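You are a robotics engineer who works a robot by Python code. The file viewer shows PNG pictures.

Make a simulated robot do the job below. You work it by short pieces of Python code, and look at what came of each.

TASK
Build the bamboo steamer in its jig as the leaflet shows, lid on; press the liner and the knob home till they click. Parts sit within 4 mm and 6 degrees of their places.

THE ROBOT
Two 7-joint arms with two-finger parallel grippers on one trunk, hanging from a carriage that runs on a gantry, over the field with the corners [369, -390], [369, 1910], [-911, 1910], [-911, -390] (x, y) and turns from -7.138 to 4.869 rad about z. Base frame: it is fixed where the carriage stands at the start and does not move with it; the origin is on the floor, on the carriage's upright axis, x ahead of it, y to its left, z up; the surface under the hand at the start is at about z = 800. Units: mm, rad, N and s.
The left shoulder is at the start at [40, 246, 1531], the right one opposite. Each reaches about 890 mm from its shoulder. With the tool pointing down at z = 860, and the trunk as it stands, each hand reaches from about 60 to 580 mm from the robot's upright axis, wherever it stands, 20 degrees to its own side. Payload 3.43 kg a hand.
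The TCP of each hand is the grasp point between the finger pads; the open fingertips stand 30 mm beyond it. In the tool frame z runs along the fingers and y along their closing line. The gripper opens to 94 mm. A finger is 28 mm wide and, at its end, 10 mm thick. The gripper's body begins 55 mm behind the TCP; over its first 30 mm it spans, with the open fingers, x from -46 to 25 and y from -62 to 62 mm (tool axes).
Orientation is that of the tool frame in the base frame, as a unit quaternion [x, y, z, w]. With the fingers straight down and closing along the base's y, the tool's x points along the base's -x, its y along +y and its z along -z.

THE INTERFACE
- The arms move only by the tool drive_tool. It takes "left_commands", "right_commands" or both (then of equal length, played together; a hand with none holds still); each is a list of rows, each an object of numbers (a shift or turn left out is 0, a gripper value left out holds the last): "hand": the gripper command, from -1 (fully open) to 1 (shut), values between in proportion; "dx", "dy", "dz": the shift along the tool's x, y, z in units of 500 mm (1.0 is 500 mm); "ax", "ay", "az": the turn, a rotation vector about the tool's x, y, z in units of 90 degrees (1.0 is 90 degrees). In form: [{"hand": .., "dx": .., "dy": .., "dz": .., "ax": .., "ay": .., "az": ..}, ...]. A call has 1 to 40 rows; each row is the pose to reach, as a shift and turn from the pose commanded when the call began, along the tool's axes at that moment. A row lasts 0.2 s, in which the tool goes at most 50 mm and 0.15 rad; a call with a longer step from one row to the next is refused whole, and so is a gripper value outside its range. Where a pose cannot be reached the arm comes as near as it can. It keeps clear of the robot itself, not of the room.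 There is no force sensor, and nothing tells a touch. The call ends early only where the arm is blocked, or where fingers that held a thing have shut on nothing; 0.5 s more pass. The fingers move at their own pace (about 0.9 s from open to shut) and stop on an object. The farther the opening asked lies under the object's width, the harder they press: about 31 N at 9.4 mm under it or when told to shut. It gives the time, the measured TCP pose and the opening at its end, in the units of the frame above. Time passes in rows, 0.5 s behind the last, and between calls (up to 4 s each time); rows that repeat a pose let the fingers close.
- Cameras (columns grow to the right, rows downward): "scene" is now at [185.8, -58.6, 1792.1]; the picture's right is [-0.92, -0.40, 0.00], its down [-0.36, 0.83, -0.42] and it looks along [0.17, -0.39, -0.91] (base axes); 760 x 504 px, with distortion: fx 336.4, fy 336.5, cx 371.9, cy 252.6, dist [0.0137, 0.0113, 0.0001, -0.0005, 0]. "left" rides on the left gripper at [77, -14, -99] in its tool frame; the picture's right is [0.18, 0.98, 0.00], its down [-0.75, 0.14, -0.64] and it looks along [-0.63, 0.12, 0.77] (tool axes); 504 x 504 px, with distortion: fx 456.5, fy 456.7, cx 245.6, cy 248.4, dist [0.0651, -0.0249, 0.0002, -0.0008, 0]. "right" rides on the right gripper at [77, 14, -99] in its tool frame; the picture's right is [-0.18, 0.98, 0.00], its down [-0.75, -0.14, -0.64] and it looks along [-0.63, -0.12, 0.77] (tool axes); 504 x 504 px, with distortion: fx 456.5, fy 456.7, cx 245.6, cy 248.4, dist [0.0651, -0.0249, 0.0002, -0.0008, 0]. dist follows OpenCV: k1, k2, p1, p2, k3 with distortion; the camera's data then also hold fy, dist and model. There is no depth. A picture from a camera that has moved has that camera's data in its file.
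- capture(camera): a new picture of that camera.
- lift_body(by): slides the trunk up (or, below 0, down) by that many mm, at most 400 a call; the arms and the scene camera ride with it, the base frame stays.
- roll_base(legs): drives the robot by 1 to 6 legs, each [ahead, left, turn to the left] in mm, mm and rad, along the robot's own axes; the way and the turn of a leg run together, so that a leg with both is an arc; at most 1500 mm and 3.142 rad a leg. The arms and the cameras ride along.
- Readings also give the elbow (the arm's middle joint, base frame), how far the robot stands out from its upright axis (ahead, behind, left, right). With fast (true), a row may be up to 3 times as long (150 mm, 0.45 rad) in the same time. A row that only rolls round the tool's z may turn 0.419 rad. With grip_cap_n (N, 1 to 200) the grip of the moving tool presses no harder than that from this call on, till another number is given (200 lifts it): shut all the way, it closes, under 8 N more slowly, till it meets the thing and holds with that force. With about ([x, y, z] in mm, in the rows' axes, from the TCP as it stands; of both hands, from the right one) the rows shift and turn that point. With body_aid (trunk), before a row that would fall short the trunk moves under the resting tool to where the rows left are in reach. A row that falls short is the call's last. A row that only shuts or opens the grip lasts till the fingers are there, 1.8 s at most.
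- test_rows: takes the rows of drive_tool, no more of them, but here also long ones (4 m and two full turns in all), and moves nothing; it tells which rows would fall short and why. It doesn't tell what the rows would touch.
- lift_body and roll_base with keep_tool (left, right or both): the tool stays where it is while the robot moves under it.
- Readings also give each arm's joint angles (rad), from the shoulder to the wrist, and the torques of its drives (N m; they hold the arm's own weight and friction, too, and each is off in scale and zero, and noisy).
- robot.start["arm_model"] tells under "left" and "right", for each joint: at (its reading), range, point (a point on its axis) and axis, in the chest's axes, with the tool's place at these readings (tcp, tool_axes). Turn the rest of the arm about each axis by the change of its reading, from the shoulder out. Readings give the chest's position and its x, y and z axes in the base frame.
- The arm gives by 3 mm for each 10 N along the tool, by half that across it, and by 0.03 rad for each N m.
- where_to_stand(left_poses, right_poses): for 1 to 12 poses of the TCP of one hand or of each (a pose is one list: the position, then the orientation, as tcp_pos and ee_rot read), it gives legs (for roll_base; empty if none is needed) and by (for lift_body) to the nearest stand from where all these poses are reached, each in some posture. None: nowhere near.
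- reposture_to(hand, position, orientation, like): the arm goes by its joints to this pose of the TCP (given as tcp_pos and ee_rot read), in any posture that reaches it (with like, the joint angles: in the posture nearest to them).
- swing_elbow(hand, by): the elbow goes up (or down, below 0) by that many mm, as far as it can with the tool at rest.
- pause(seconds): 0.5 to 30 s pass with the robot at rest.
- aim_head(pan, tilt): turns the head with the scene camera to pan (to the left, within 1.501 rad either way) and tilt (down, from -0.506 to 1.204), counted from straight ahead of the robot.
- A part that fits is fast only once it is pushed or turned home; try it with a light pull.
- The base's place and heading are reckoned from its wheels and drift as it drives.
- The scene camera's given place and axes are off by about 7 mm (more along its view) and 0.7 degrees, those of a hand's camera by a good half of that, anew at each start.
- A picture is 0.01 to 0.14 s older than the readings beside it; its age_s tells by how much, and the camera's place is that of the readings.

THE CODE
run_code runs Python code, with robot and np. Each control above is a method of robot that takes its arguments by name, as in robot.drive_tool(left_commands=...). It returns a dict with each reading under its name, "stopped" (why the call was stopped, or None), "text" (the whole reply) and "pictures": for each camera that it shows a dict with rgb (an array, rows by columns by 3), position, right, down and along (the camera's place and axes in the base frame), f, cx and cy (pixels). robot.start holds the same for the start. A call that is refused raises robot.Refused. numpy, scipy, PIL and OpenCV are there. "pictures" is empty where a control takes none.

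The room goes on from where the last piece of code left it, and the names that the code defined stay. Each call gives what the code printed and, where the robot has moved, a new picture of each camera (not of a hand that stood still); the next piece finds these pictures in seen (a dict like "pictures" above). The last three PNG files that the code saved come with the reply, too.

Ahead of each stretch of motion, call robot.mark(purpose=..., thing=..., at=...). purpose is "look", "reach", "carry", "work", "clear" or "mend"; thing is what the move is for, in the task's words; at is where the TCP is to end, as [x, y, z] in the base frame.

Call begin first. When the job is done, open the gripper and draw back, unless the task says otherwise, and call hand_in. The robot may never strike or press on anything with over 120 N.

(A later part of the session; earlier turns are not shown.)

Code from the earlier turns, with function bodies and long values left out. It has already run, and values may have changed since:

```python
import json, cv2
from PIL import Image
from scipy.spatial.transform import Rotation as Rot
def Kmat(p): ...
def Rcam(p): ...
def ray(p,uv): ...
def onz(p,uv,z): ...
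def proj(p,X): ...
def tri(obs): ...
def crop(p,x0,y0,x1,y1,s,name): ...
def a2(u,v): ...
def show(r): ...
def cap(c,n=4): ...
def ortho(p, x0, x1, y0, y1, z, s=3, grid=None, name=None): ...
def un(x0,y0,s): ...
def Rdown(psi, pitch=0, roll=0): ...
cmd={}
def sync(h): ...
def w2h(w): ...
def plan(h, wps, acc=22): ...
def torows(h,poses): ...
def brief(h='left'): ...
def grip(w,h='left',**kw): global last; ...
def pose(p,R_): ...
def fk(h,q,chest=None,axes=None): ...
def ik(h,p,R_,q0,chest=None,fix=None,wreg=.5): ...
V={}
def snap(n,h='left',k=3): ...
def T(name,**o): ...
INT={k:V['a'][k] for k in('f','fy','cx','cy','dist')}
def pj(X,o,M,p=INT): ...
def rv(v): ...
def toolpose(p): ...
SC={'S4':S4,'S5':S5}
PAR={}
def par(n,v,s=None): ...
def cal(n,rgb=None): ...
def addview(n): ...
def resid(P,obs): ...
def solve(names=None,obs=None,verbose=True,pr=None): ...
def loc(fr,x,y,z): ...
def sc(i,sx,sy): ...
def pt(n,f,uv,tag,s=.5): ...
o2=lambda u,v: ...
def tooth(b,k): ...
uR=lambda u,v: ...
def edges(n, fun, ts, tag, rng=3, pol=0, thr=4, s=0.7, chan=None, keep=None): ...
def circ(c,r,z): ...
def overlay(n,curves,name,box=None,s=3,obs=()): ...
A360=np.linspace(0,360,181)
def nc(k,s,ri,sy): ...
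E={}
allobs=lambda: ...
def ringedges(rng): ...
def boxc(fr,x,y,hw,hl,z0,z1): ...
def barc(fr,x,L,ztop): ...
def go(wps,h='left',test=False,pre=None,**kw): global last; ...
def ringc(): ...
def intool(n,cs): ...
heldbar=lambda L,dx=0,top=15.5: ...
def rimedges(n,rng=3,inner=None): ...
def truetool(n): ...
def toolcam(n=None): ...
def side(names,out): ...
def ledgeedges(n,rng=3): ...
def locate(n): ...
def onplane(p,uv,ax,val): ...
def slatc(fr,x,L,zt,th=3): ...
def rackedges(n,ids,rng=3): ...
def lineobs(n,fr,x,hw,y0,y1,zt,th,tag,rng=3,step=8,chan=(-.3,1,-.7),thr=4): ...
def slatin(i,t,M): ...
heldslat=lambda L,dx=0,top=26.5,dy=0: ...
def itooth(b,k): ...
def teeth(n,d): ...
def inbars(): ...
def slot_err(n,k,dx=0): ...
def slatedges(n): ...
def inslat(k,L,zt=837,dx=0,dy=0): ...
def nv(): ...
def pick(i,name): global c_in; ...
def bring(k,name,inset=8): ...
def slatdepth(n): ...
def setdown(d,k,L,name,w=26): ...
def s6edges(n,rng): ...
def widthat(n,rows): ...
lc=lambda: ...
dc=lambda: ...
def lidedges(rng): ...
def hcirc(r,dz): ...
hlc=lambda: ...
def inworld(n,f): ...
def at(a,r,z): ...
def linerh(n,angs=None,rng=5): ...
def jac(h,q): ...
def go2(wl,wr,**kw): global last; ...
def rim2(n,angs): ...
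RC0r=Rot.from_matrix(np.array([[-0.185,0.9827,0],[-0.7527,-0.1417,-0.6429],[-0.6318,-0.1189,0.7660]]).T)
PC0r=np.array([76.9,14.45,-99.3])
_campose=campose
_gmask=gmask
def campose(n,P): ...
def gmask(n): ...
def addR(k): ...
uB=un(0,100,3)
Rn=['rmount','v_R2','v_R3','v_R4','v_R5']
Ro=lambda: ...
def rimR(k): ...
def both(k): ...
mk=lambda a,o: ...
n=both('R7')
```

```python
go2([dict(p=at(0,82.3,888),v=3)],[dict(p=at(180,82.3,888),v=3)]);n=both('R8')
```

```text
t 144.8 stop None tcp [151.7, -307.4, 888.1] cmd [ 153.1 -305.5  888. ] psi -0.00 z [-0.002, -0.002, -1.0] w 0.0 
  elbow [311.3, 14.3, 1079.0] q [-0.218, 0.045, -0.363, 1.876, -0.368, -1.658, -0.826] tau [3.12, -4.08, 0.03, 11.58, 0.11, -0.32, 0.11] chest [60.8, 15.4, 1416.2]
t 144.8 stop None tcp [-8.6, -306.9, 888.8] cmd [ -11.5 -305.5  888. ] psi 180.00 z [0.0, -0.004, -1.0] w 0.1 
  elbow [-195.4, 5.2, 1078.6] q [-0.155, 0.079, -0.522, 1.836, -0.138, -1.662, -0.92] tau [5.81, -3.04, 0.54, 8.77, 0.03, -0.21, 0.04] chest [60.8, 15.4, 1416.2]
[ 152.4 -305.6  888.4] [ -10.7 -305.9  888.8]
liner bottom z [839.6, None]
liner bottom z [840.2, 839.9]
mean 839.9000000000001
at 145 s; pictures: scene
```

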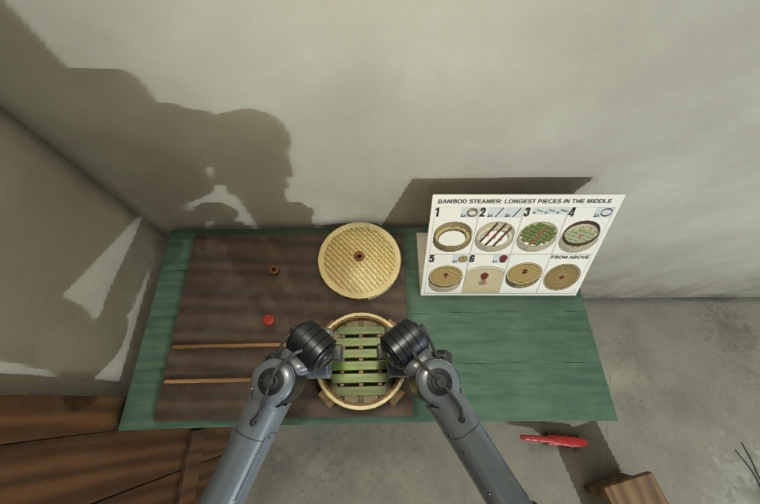

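```python
nb=n
go2([dict(p=at(0,82.6,890.5),v=2)],[dict(p=at(180,82.6,890.5),v=2)]);n=both('R9')
Image.fromarray(np.vstack([np.array(Image.fromarray(V[k]['rgb'][20:200,100:504]).resize((1616,720),Image.BICUBIC)) for k in(nb,n)])).save('a.png')
```

```text
t 145.6 stop None tcp [152.7, -304.6, 891.5] cmd [ 153.4 -305.5  890.5] psi 0.00 z [-0.008, 0.002, -1.0] w 0.0 
  elbow [310.5, 19.4, 1080.1] q [-0.225, 0.04, -0.356, 1.883, -0.37, -1.662, -0.833] tau [3.49, -2.27, 1.57, 13.52, 0.25, -0.82, -0.06] chest [60.7, 15.5, 1416.2]
t 145.6 stop None tcp [-10.3, -305.4, 890.8] cmd [ -11.8 -305.5  890.5] psi -179.89 z [0.002, -0.002, -1.0] w 0.1 
  elbow [-194.5, 4.3, 1077.5] q [-0.162, 0.073, -0.515, 1.845, -0.141, -1.665, -0.927] tau [5.98, -0.91, 1.37, 8.89, 0.23, -0.58, 0.1] chest [60.7, 15.5, 1416.2]
[ 152.8 -304.7  890.9] [ -10.8 -305.9  891.3]
liner bottom z [839.6, None]
liner bottom z [840.3, 840.1]
mean 840.0
at 146 s; pictures: scene, a.png
```

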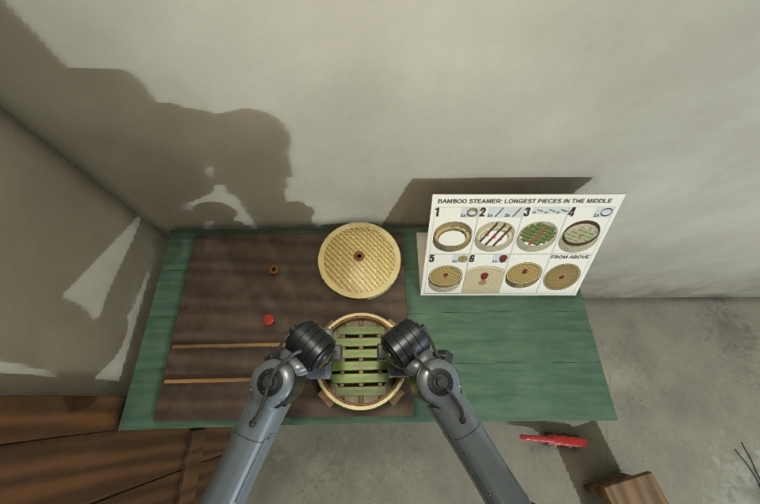

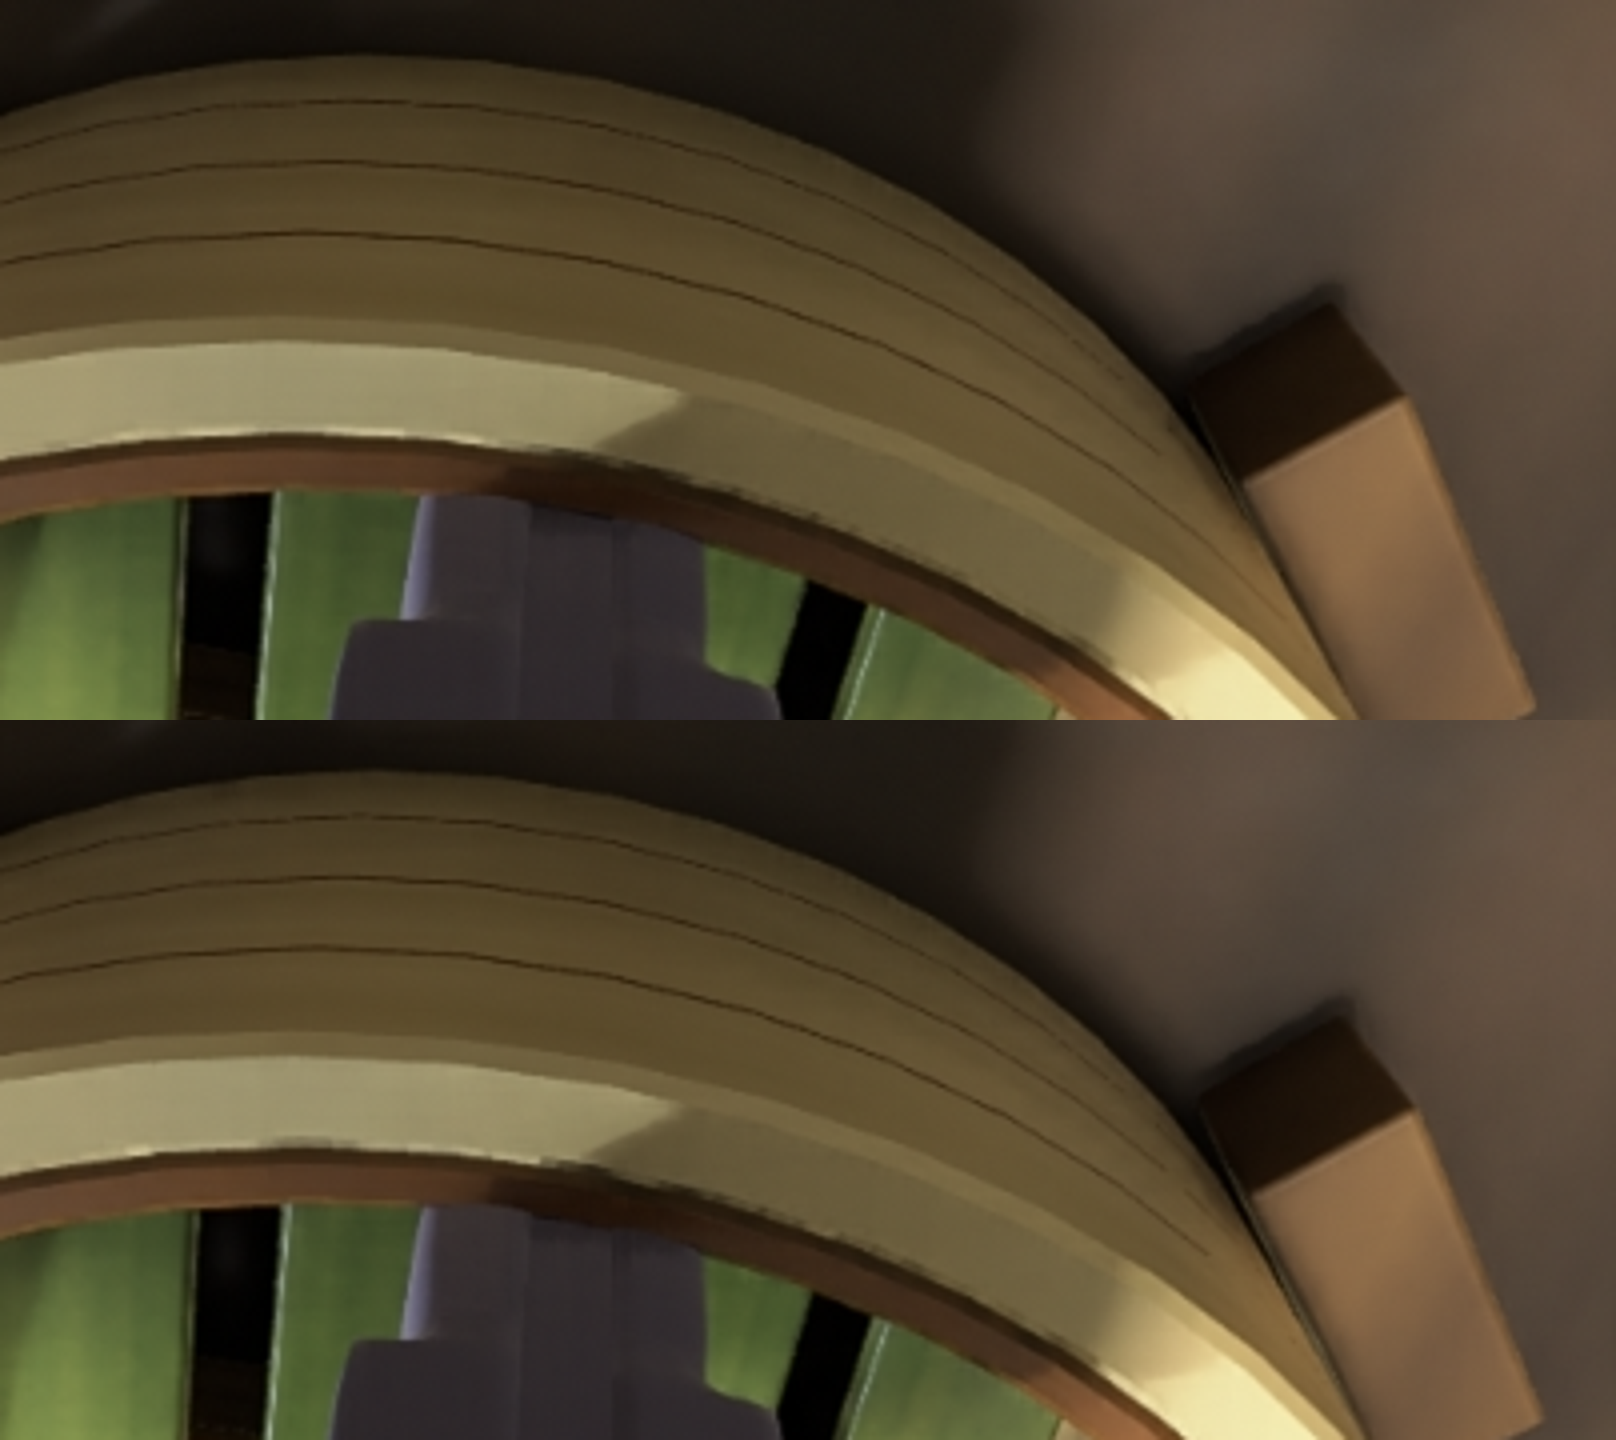

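```python
Lc=PAR['lid'].copy();print(Lc)
for psi in(90,45,0):
    go([dict(p=at(0,78,892)),dict(p=at(0,78,922)),dict(p=[Lc[0],Lc[1],915],R=Rdown(psi),w=44),dict(p=[Lc[0],Lc[1],872])],test=True)
    print(ik('left',np.array([Lc[0],Lc[1],875]),Rdown(psi),[.6,-.2,-.4,.7,0,-1.4,0]))
crop(V['a'],172,220,228,265,24,'a.png')
```

```text
[  75.2 -574.4  848.2]
15 every row is in reach
(array([ 0.7, -0.3, -0.3,  0.6,  0.1, -1.3,  0.3]), np.float64(0.005708916430196995), array([ 203.1, -258.8, 1188.5]))
10 every row is in reach
(array([ 0.7, -0.2, -0.3,  0.6, -0.2, -1.3, -0.2]), np.float64(0.0007888022607291914), array([ 215.2, -265.1, 1189.8]))
10 every row is in reach
(array([ 0.8, -0.2, -0.4,  0.5, -0.4, -1.3, -0.8]), np.float64(0.003028574072814523), array([ 222.6, -278.2, 1201.4]))
at 146 s; pictures: scene, a.png
```

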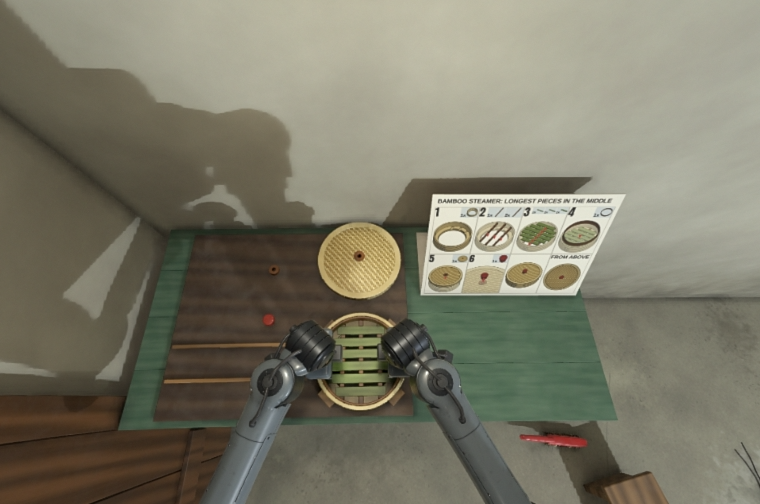

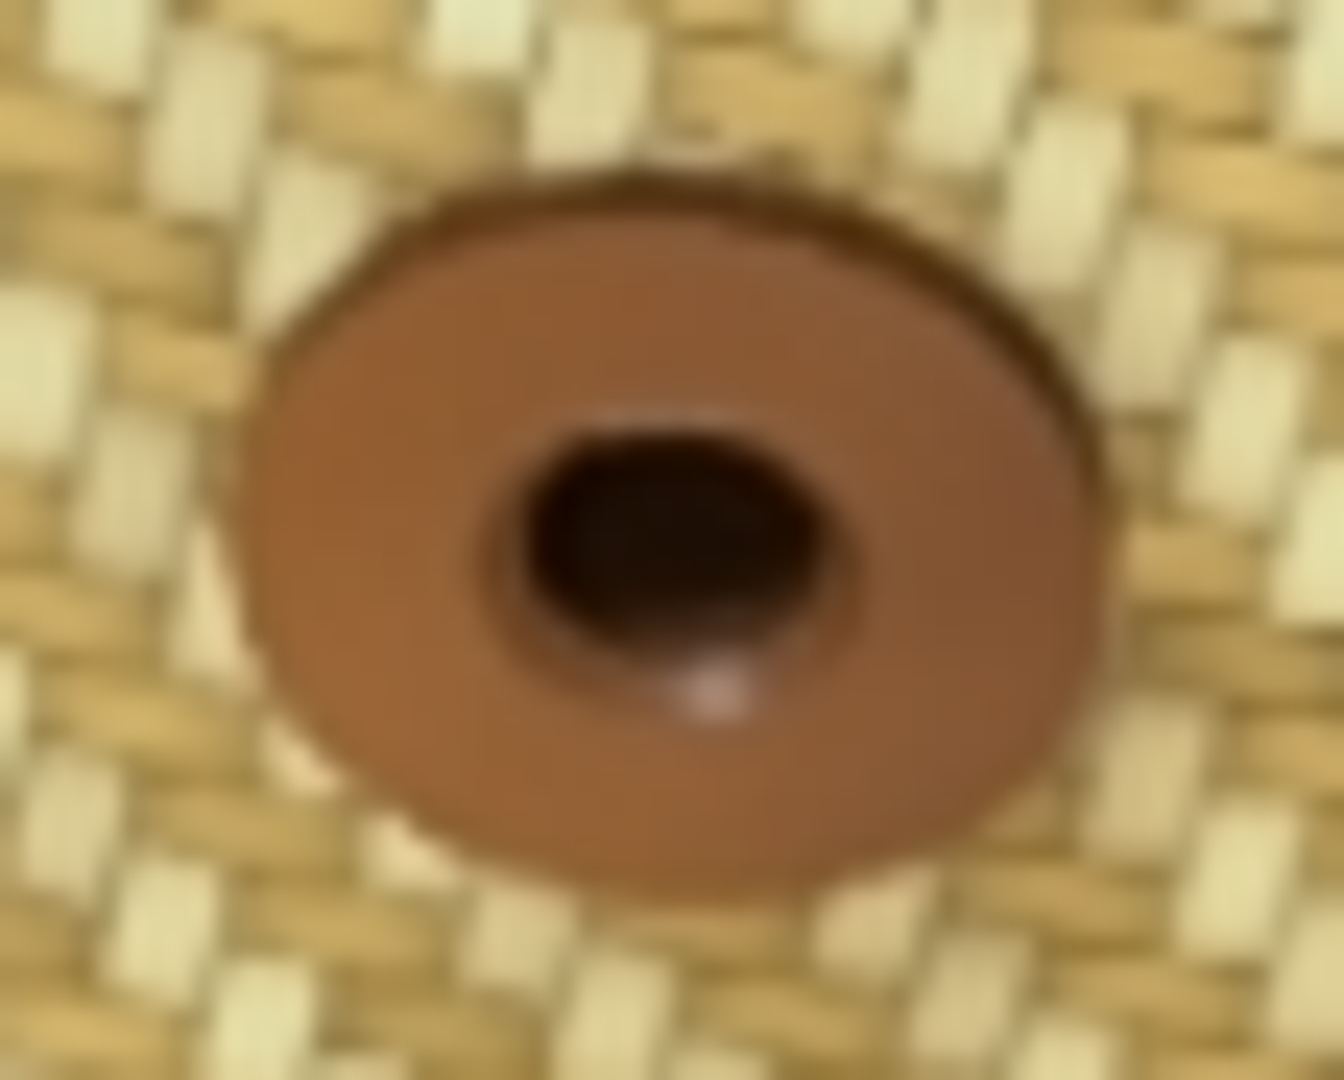

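```python
robot.mark(purpose="reach",thing="lid",at=[float(Lc[0]),float(Lc[1]),877])
go2([dict(p=at(0,77,891),v=5,r=2),dict(p=at(0,77,922),v=20,r=12),dict(p=[140,-400,922],w=0,r=30),dict(p=[Lc[0],Lc[1],915],w=42,r=15),dict(p=[Lc[0],Lc[1],886],v=14)],
    [dict(p=at(180,77,891),v=5,r=2),dict(p=at(180,77,925),v=20,r=12),dict(p=[-190,-295,970])])
n=nv()
par('boss',16,1)
bc=lambda:[circ('lid','boss',('lid',2))(PAR,A360)]
overlay(n,dc()+bc(),'a.png');crop(V[n],160,70,330,230,8,'b.png');SC['S11']=cap('scene',6);addview('S11');crop(SC['S11'],305,305,420,420,9,'c.png')
```

```text
t 148.6 stop None tcp [76.1, -573.0, 886.5] cmd [  75.2 -574.4  886. ] psi 0.11 z [-0.0, 0.002, -1.0] w 42.1 
  elbow [219.1, -263.6, 1183.3] q [0.7, -0.215, -0.321, 0.63, -0.232, -1.351, -0.949] tau [15.41, -9.16, 0.06, 13.05, 0.14, 0.0, 0.07] chest [60.7, 15.5, 1415.9]
t 148.6 stop None tcp [-192.8, -293.7, 970.1] cmd [-190. -295.  970.] psi -179.89 z [-0.002, -0.0, -1.0] w 0.1 
  elbow [-170.6, 58.0, 1082.9] q [-0.335, -0.049, 0.051, 2.201, -0.11, -1.864, -1.543] tau [4.73, -0.24, -0.55, 8.49, 0.01, 0.07, 0.05] chest [60.7, 15.5, 1415.9]
at 149 s; pictures: scene, right, left, a.png, b.png, c.png
```

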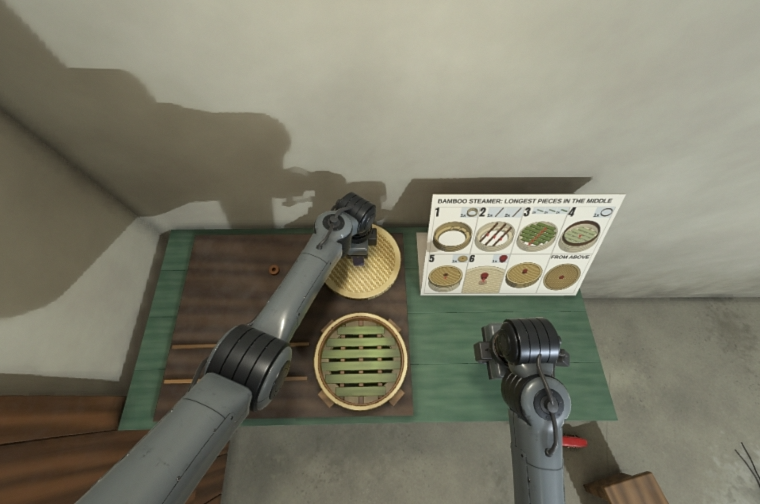

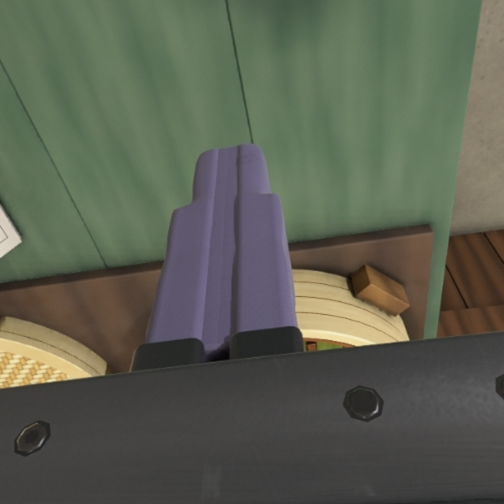

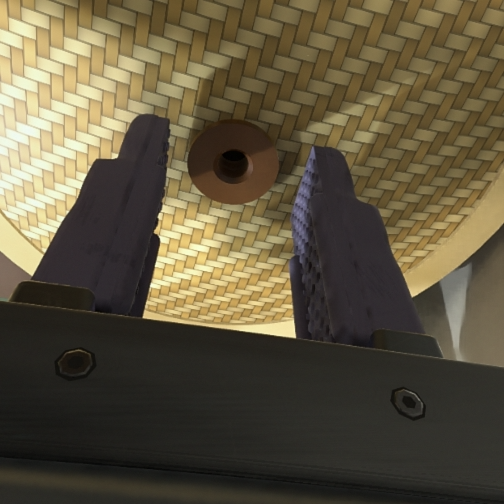

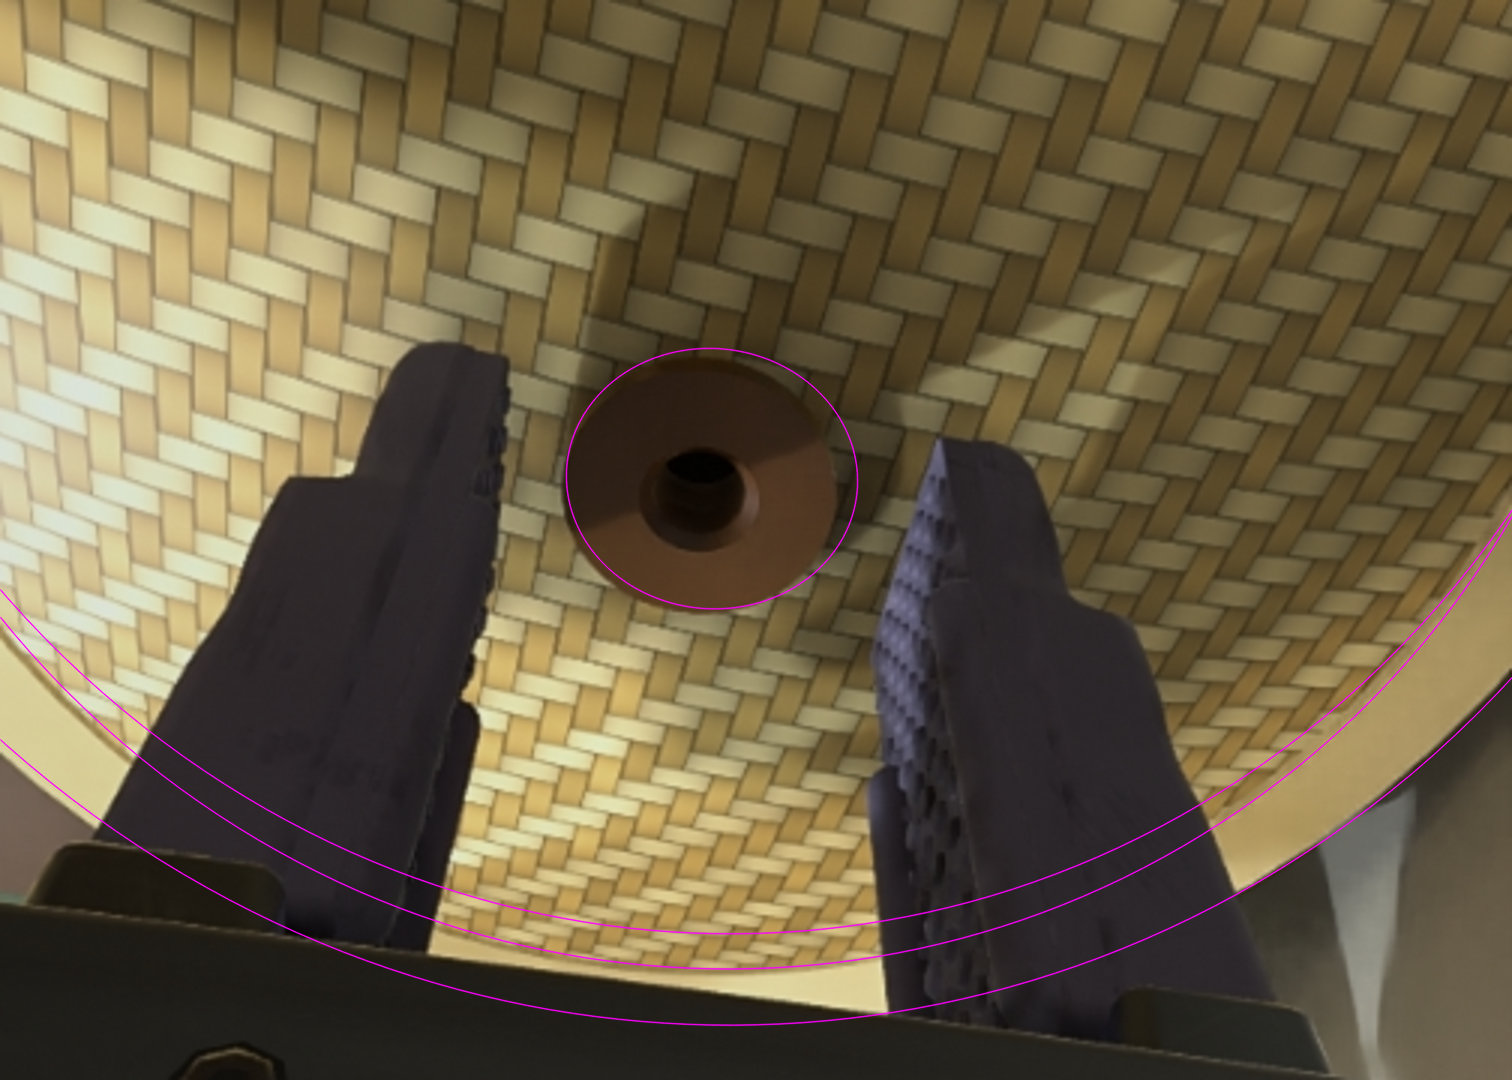

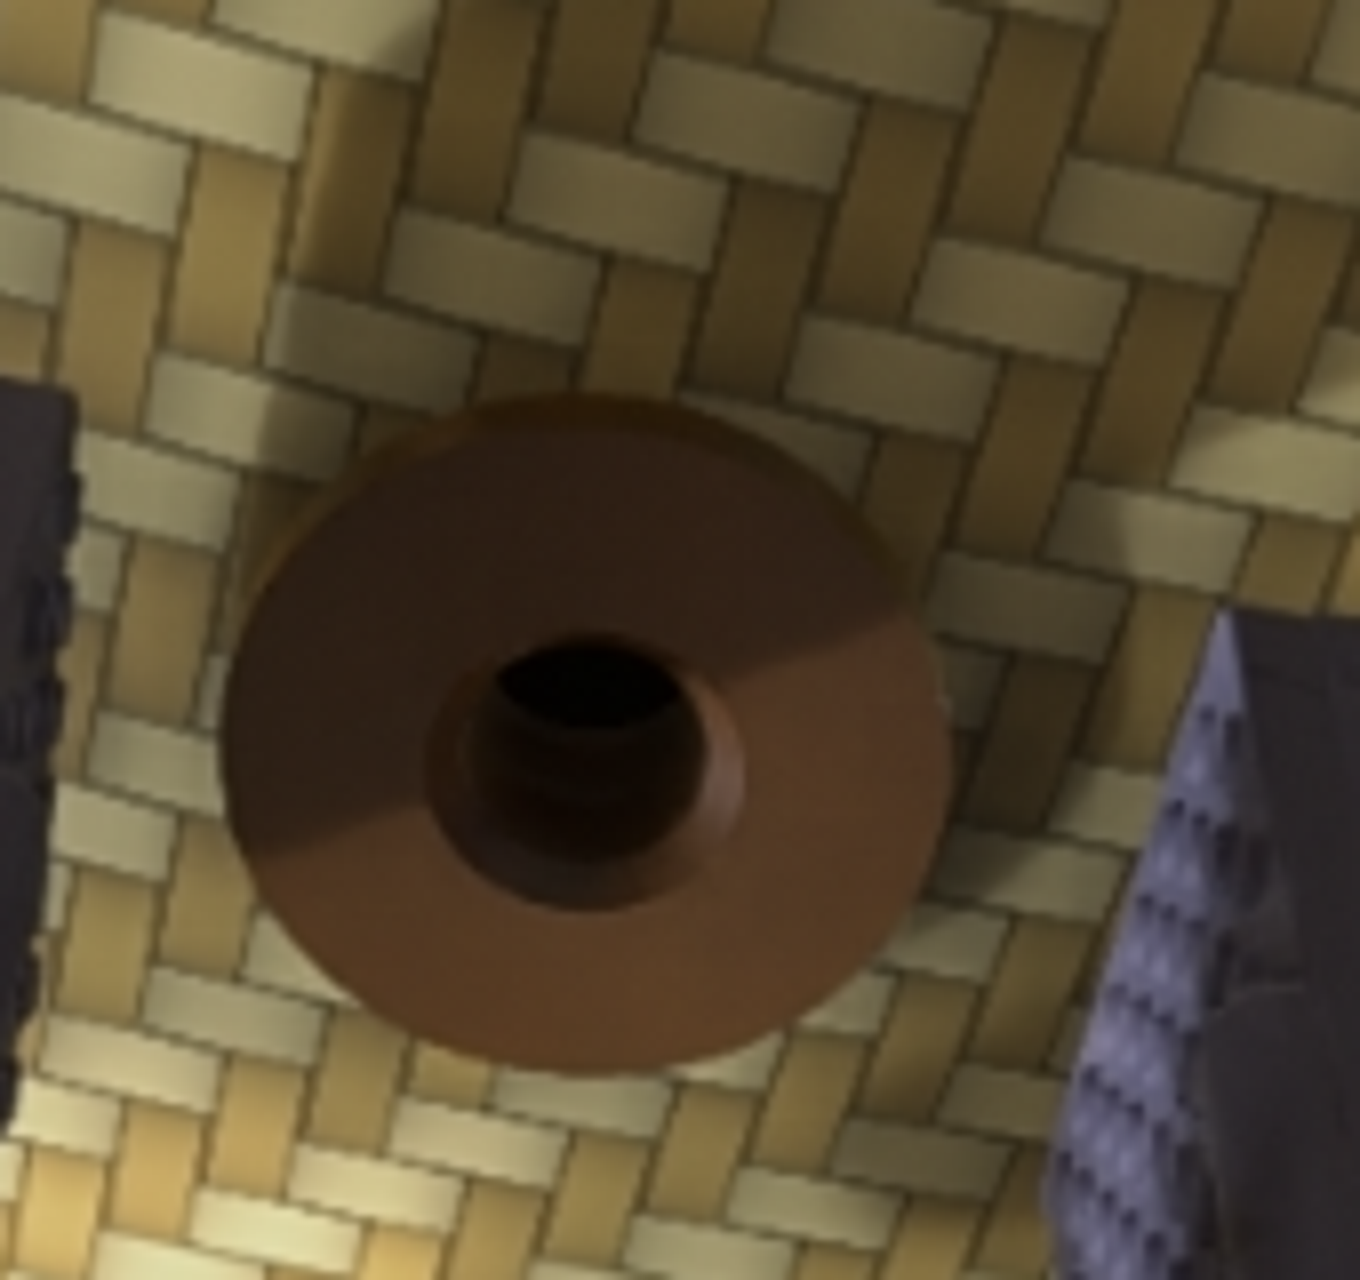

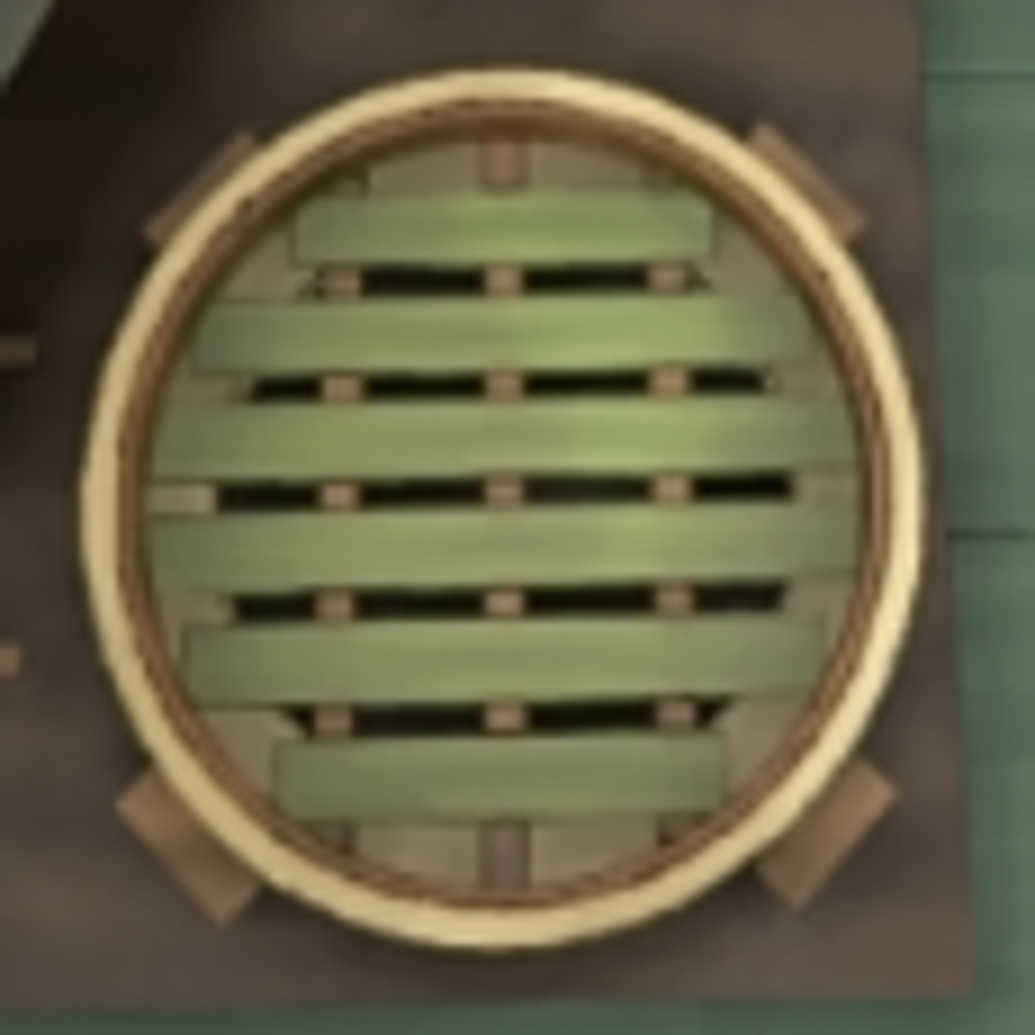

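```python
print(n, cmd['left'], PAR)
from PIL import Image
p=robot.capture(camera='scene')['pictures']['scene']; Image.fromarray(p['rgb']).resize((1520,1008),Image.LANCZOS).save('s.png')
p=robot.capture(camera='left')['pictures']['left']; Image.fromarray(p['rgb']).resize((1008,1008),Image.LANCZOS).save('l.png')
```

```text
w40 [array([  75.2, -574.4,  886. ]), Rotation.from_matrix(array([[ 1.,  0.,  0.],
                            [ 0., -1.,  0.],
                            [ 0.,  0., -1.]])), np.float64(42.0)] {'mount': array([-3. ,  4.8,  2.4,  9.1,  0.6, -5.8]), 'smount': array([-7.7, -4.9,  6.5,  2.2,  3.9, -0.1]), 'v_a': array([ 0.3, -0.1,  0.1,  0.2, -1.1, -1.2]), 'v_b': array([ 0.2, -0.4,  0.4, -0.8, -0.7,  0.2]), 'v_c': array([-0.1,  0.3,  0.2,  0.9,  0.3, -0.3]), 'v_d': array([ 0. ,  0. ,  0.3, -0.7,  0.9,  0.5]), 'v_e': array([-0.2, -0.3,  0. , -0.1,  0.1,  0.2]), 'v_L1': array([ 0.2, -0.1,  0.1, -0.7, -1.1, -0.6]), 'v_S4': array([ 0., -0.,  0.,  0., -0.,  0.]), 'v_S5': array([-0., -0.,  0., -0.,  0.,  0.]), 'rack': array([ 350. , -308.4,    0.1]), 'sx': array([-130.9,  -93. ,  -17. ,   21. ,   58.9,  139.3,  174.2]), 'sL': array([116.6, 168.2, 191.7]), 'sw': array([20.]), 'sz': array([823.6, 814.1]), 'bz': array([834.9, 813.8]), 'pitch': array([28.1]), 'bL': array([171.2, 197.5]), 'bar3': array([ 571.2, -357.1,    7.3]), 'slat6': array([ 471.5, -504.5,    2.2]), 'fw': array([13.7]), 'lid': array([  75.2, -574.4,  848.2]), 'ring': array([  70.8, -305.5,    0. ]), 'rr': array([107.8,  99.9,  80.4,  78.1]), 'rz': array([869.6, 830.5, 810.7]), 'notch': array([45. ,  5.9]), 'sb': array([-0.3]), 'v_f': array([-0.2, -0.3,  0.1, -0.3,  0.2,  0. ]), 'v_g': array([ 0.2, -0.2,  0.1, -0.4, -0.5, -0.3]), 'v_h': array([ 0.1,  0.1, -0.7,  0.2,  0.2,  0.9]), 'v_i': array([-0.1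,  0.6,  0.1,  0.4,  0.5, -0. ]), 'v_i2': array([-0., -0., -0.,  0., -0., -0.]), 'v_j': array([0.3, 0.4, 0.1, 0.6, 0.1, 1. ]), 'v_k': array([-0.3,  0.1,  0. ,  0.1,  0.2, -0.2]), 'v_l': array([-0. , -0.1,  0.3, -0.3, -0.4, -0.1]), 'v_m': array([-0.,  0.,  0.,  0.,  0.,  0.]), 'v_n': array([-0., -0.,  0.,  0., -0., -0.]), 'v_o': array([-0.1,  0.3, -0.1,  0.2,  0.3, -0.4]), 'v_p': array([ 0. ,  0.4, -0.1,  0.2,  0.2, -0.2]), 'v_q': array([-0.5,  0.3, -0.6,  0.3,  0.7, -0.1]), 'sth': array([3.7]), 'v_r': array([ 0. , -0.1,  0. ,  0. , -0.1, -0.1]), 'v_r2': array([ 0. , -0.7, -0.1, -0.3,  0. , -0.6]), 'v_r3': array([-0., -0., -0., -0.,  0.,  0.]), 'v_s': array([-0. ,  0.1,  0. , -0.1, -0.2,  0.1]), 'ibx': array([-44.4,   0.4,  44.2]), 'iby': array([-0.8, -0.4, -0.8]), 'ibz': array([837.7]), 'v_t': array([ 0.2, -0.3, -0.2,  0.2,  0.1,  0.4]), 'v_u': array([-0.8,  0.3, -0. ,  0.1,  0.4, -0.1]), 'v_v': array([0., 0., 0., 0., 0., 0.]), 'v_w1': array([ 0.3,  0. , -0. ,  0.1,  0.1, -0.6]), 'v_w2': array([0., 0., 0., 0., 0., 0.]), 'v_w3': array([0., 0., 0., 0., 0., 0.]), 'v_w4': array([0., 0., 0., 0., 0., 0.]), 'v_w5': array([-0.1, -0.1, -0. , -0.2, -0.1,  0.2]), 'v_w6': array([0., 0., 0., 0., 0., 0.]), 'v_w7': array([0., 0., 0., 0., 0., 0.]), 'v_w8': array([0., 0., 0., 0., 0., 0.]), 'v_w9': array([ 0.1,  0.3, -0.3,  0.4, -0. , -0. ]), 'v_w10': array([ 0.3,  0.6, -0.5,  0.5, -0.1, -0.1]), 'v_w11': array([0., 0., 0., 0., 0., 0.]), 'v_w12': array([0., 0., 0., 0., 0., 0.]), 'v_w13': array([-0.1, -0. , -0.2, -0. ,  0.1,  0.3]), 'v_w14': array([ 1.1,  0. , -0.2, -0. , -0.3,  1.5]), 'v_w15': array([0., 0., 0., 0., 0., 0.]), 'v_w16': array([0., 0., 0., 0., 0., 0.]), 'v_w17': array([0., 0., 0., 0., 0., 0.]), 'v_w18': array([0., 0., 0., 0., 0., 0.]), 'v_w19': array([-0.2, -0.4,  0.5, -0.3,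  0.1, -0. ]), 'v_w20': array([ 0.1,  0.9,  0.2,  0.4, -0.1, -0.2]), 'v_w21': array([0., 0., 0., 0., 0., 0.]), 'v_w22': array([0., 0., 0., 0., 0., 0.]), 'liner': array([ 309.2, -548.3,   -0. ]), 'lr': array([99.4, 95. ]), 'lz': array([838.3, 811. ]), 'lidr': array([113.5,  99. ]), 'lidz': array([831.7, 810.6]), 'v_w23': array([0., 0., 0., 0., 0., 0.]), 'v_S7': array([0., 0., 0., 0., 0., 0.]), 'v_w24': array([0., 0., 0., 0., 0., 0.]), 'v_w25': array([0., 0., 0., 0., 0., 0.]), 'v_S8': array([-0.1,  0.2,  0.1,  0.4,  0.6, -0.1]), 'v_w26': array([-0.6,  0.7, -0.1,  0.6,  0.8, -0.9]), 'v_S9': array([-0.1,  0. ,  0.1,  0. ,  0.7, -0.1]), 'hl': array([ -1.1, -97. ,  23.5]), 'hlt': array([  9.8, -17.6]), 'lb': array([0.5, 0.8]), 'v_w27': array([0., 0., 0., 0., 0., 0.]), 'v_w28': array([0., 0., 0., 0., 0., 0.]), 'v_w29': array([-0.2,  0.3,  0.6, -0. ,  0.6,  0.2]), 'v_S10': array([0., 0., 0., 0., 0., 0.]), 'inl': array([840.1, 869. ]), 'v_w30': array([-0.1,  0.1,  0.1,  0.2,  0.2,  0. ]), 'v_w31': array([-0.6,  0.2, -0.5, -0. ,  0.4,  0.2]), 'v_w32': array([-0.4,  0. , -0.3,  0. ,  0.7,  0.1]), 'v_w33': array([-0.4, -0. ,  0.5, -0.7,  0.7,  0. ]), 'v_w34': array([-0.4,  0.7,  0.1,  0.1,  0.2, -0.7]), 'v_w35': array([ 0.1, -0.1,  0.2, -0.6,  0. ,  0.1]), 'rmount': array([-0.7,  2.2,  5. , -1.9,  2.8, -7.7]), 'v_R2': array([-0. ,  0. ,  0. ,  0.3, -0.1, -0.1]), 'v_R3': array([ 0.1, -0.1,  0.1,  0.2, -0.4, -0.1]), 'v_R4': array([-0.2,  0.2,  0.3, -0.6,  0.1,  0.2]), 'v_R5': array([-0.1,  0.2, -0.4,  0.2,  0.5,  0.2]), 'v_w36': array([ 0.3,  0.5, -0.4,  0.2, -0.6, -0.4]), 'v_R6': array([-0.6, -0.2,  0.4, -0.8,  0.3, -0.1]), 'v_w37': array([-0. ,  0.7,  0.2, -0.1,  0.1, -0.7]), 'v_R7': array([-0.6,  0.5, -0.3,  0.1,  0.7,  0.4]), 'v_w38': array([-0. ,  0.8,  0.2, -0.1,  0.1, -0.7]), 'v_R8':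 array([-0.6,  0.5, -0.4,  0.2,  0.7,  0.5]), 'v_w39': array([-0.2,  0.6, -0.2,  0.2, -0.1, -0.6]), 'v_R9': array([-0.3, -0.4,  0.3, -0.6, -0. , -0.4]), 'v_w40': array([0., 0., 0., 0., 0., 0.]), 'boss': array([16.]), 'v_S11': array([0., 0., 0., 0., 0., 0.])}
at 149 s; pictures: s.png, l.png
```

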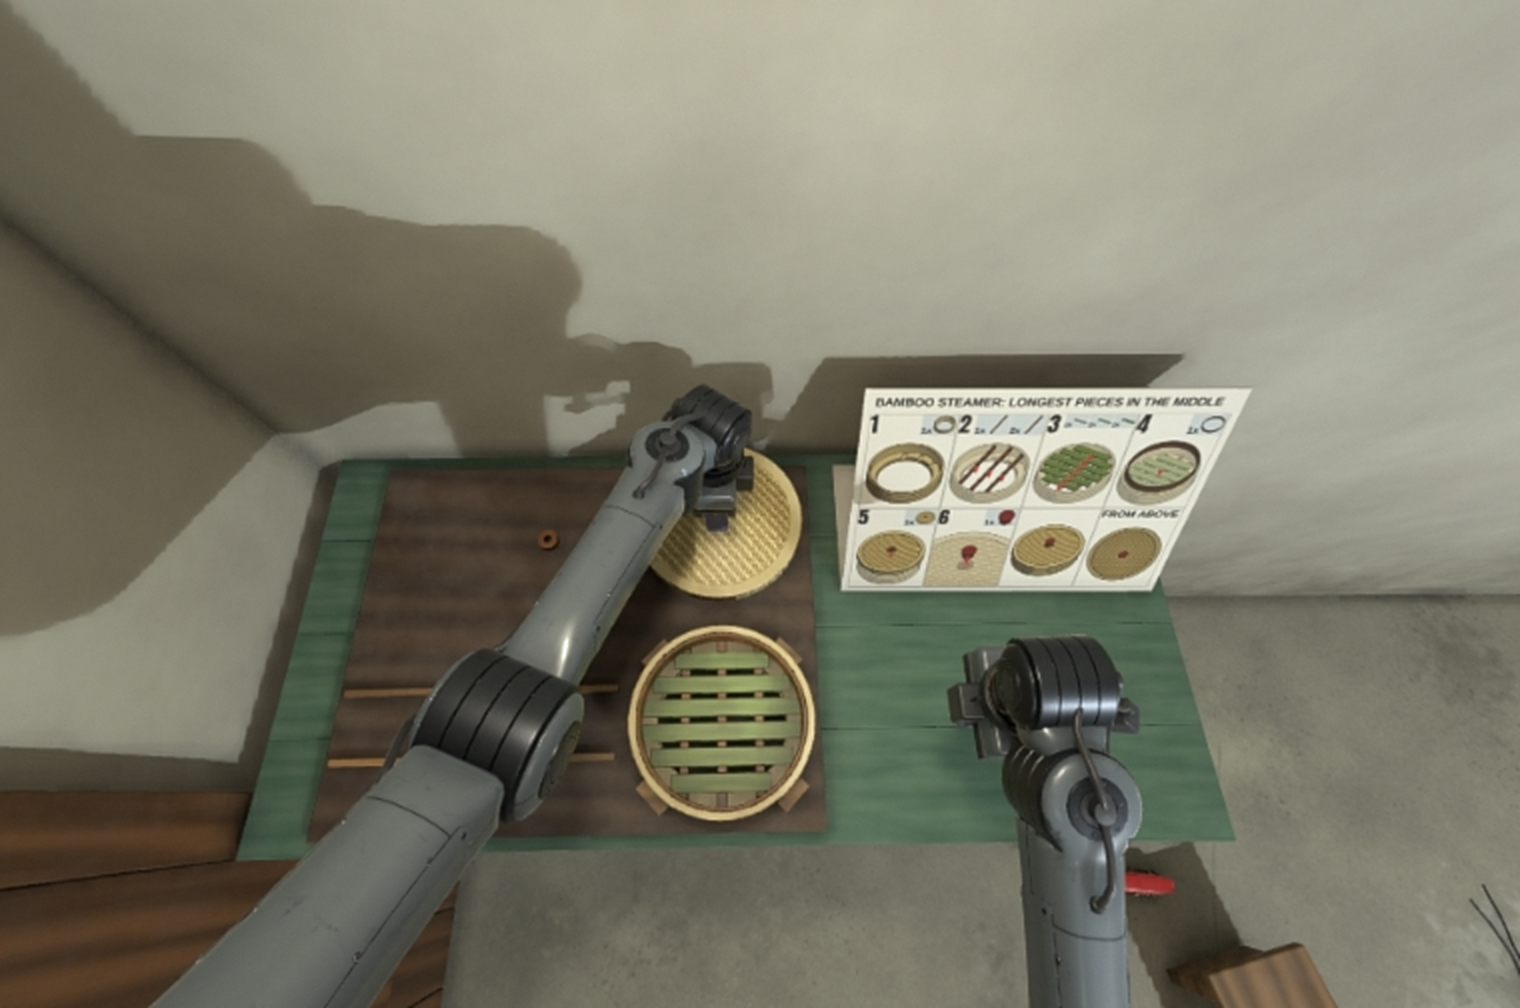

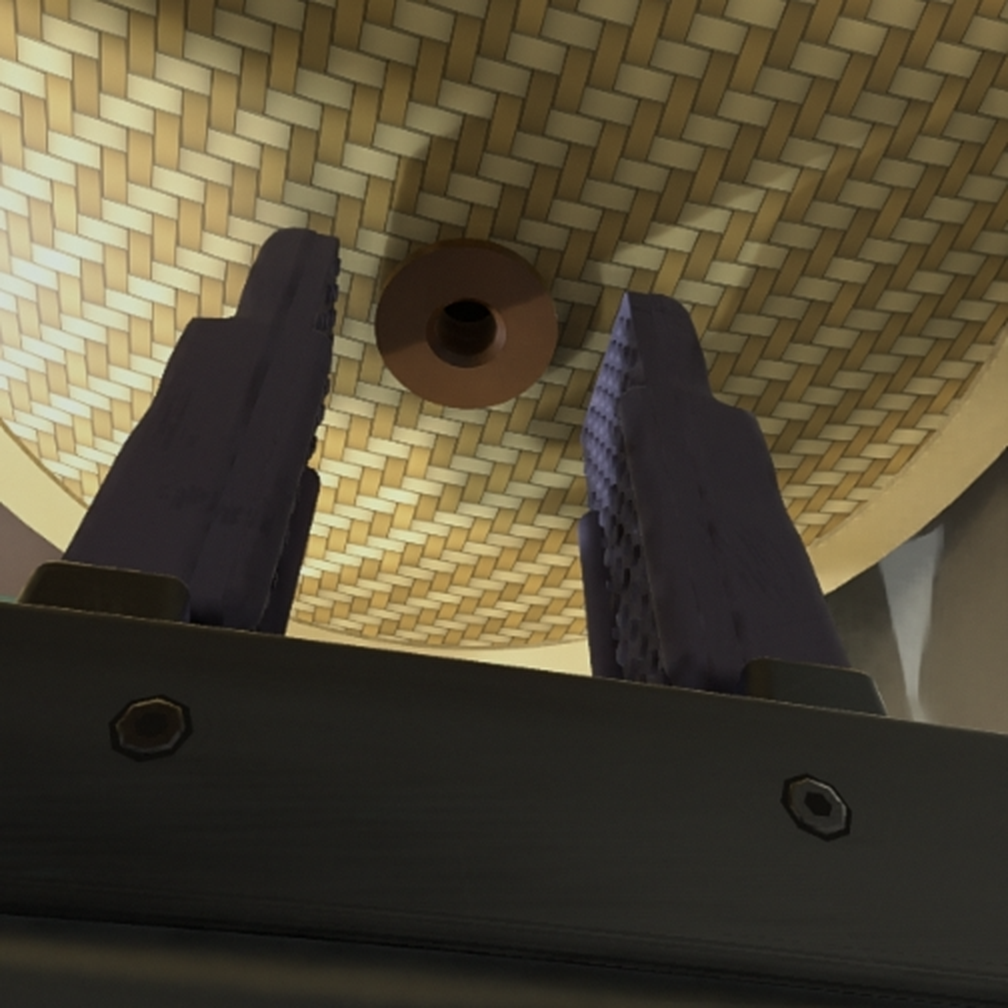

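```python
p=cap('scene',8)
crop(p,415,188,630,302,7,'lf.png')
print(list(V.keys()))
```

```text
['a', 'b', 'c', 'd', 'e', 'L1', 'f', 'g', 'h', 'i', 'i2', 'j', 'k', 'l', 'm', 'n', 'o', 'p', 'q', 'r', 'r2', 'r3', 's', 't', 'u', 'v', 'w1', 'w2', 'w3', 'w4', 'w5', 'w6', 'w7', 'w8', 'w9', 'w10', 'w11', 'w12', 'w13', 'w14', 'w15', 'w16', 'w17', 'w18', 'w19', 'w20', 'w21', 'w22', 'w23', 'w24', 'w25', 'w26', 'w27', 'w28', 'w29', 'w30', 'w31', 'w32', 'w33', 'R2', 'R3', 'w34', 'R4', 'w35', 'R5', 'w36', 'R6', 'w37', 'R7', 'w38', 'R8', 'w39', 'R9', 'w40']
at 149 s; pictures: lf.png
```

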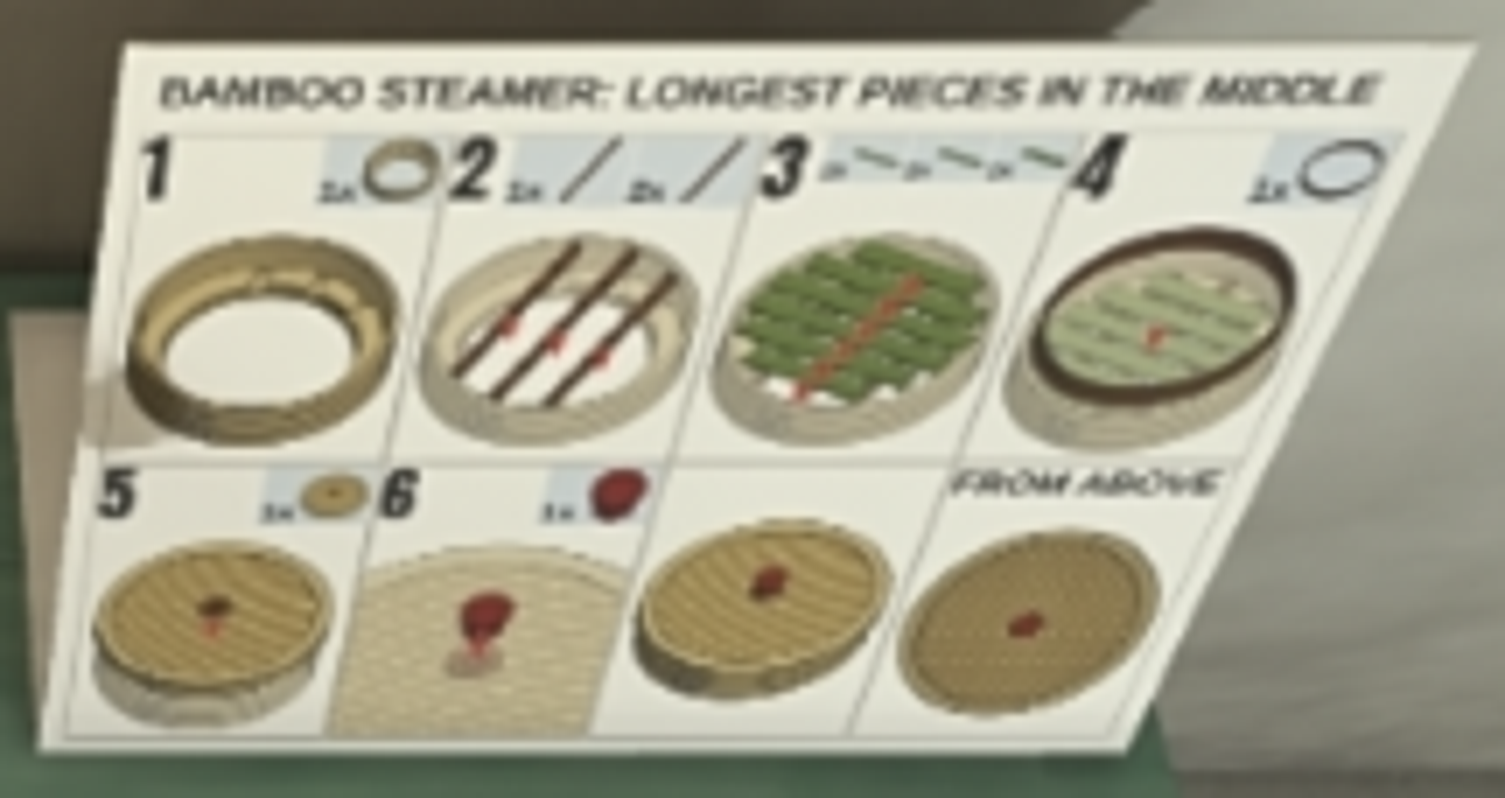

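```python
brief('left')
robot.mark(purpose='reach',thing='lid',at=[73.8,-574.4,877])
go([dict(p=[73.8,-574.4,877.0],w=36,v=4)])
n=nv(); crop(V[n],84,40,420,300,3,'a.png')
```

```text
t 148.6 stop None tcp [76.1, -573.0, 886.5] cmd [  75.2 -574.4  886. ] psi 0.11 z [-0.0, 0.002, -1.0] w 42.1 
  elbow [219.1, -263.6, 1183.3] q [0.7, -0.215, -0.321, 0.63, -0.232, -1.351, -0.949] tau [15.41, -9.16, 0.06, 13.05, 0.14, 0.0, 0.07] chest [60.7, 15.5, 1415.9]
t 149.4 stop None tcp [74.0, -575.1, 878.0] cmd [  73.8 -574.4  877. ] psi 0.11 z [0.0, 0.0, -1.0] w 36.0 
  elbow [215.9, -267.3, 1191.7] q [0.721, -0.223, -0.328, 0.569, -0.22, -1.311, -0.955] tau [14.96, -9.15, 0.35, 11.69, 0.23, 0.15, 0.08] chest [60.8, 15.4, 1416.0]
at 149 s; pictures: scene, left, a.png
```

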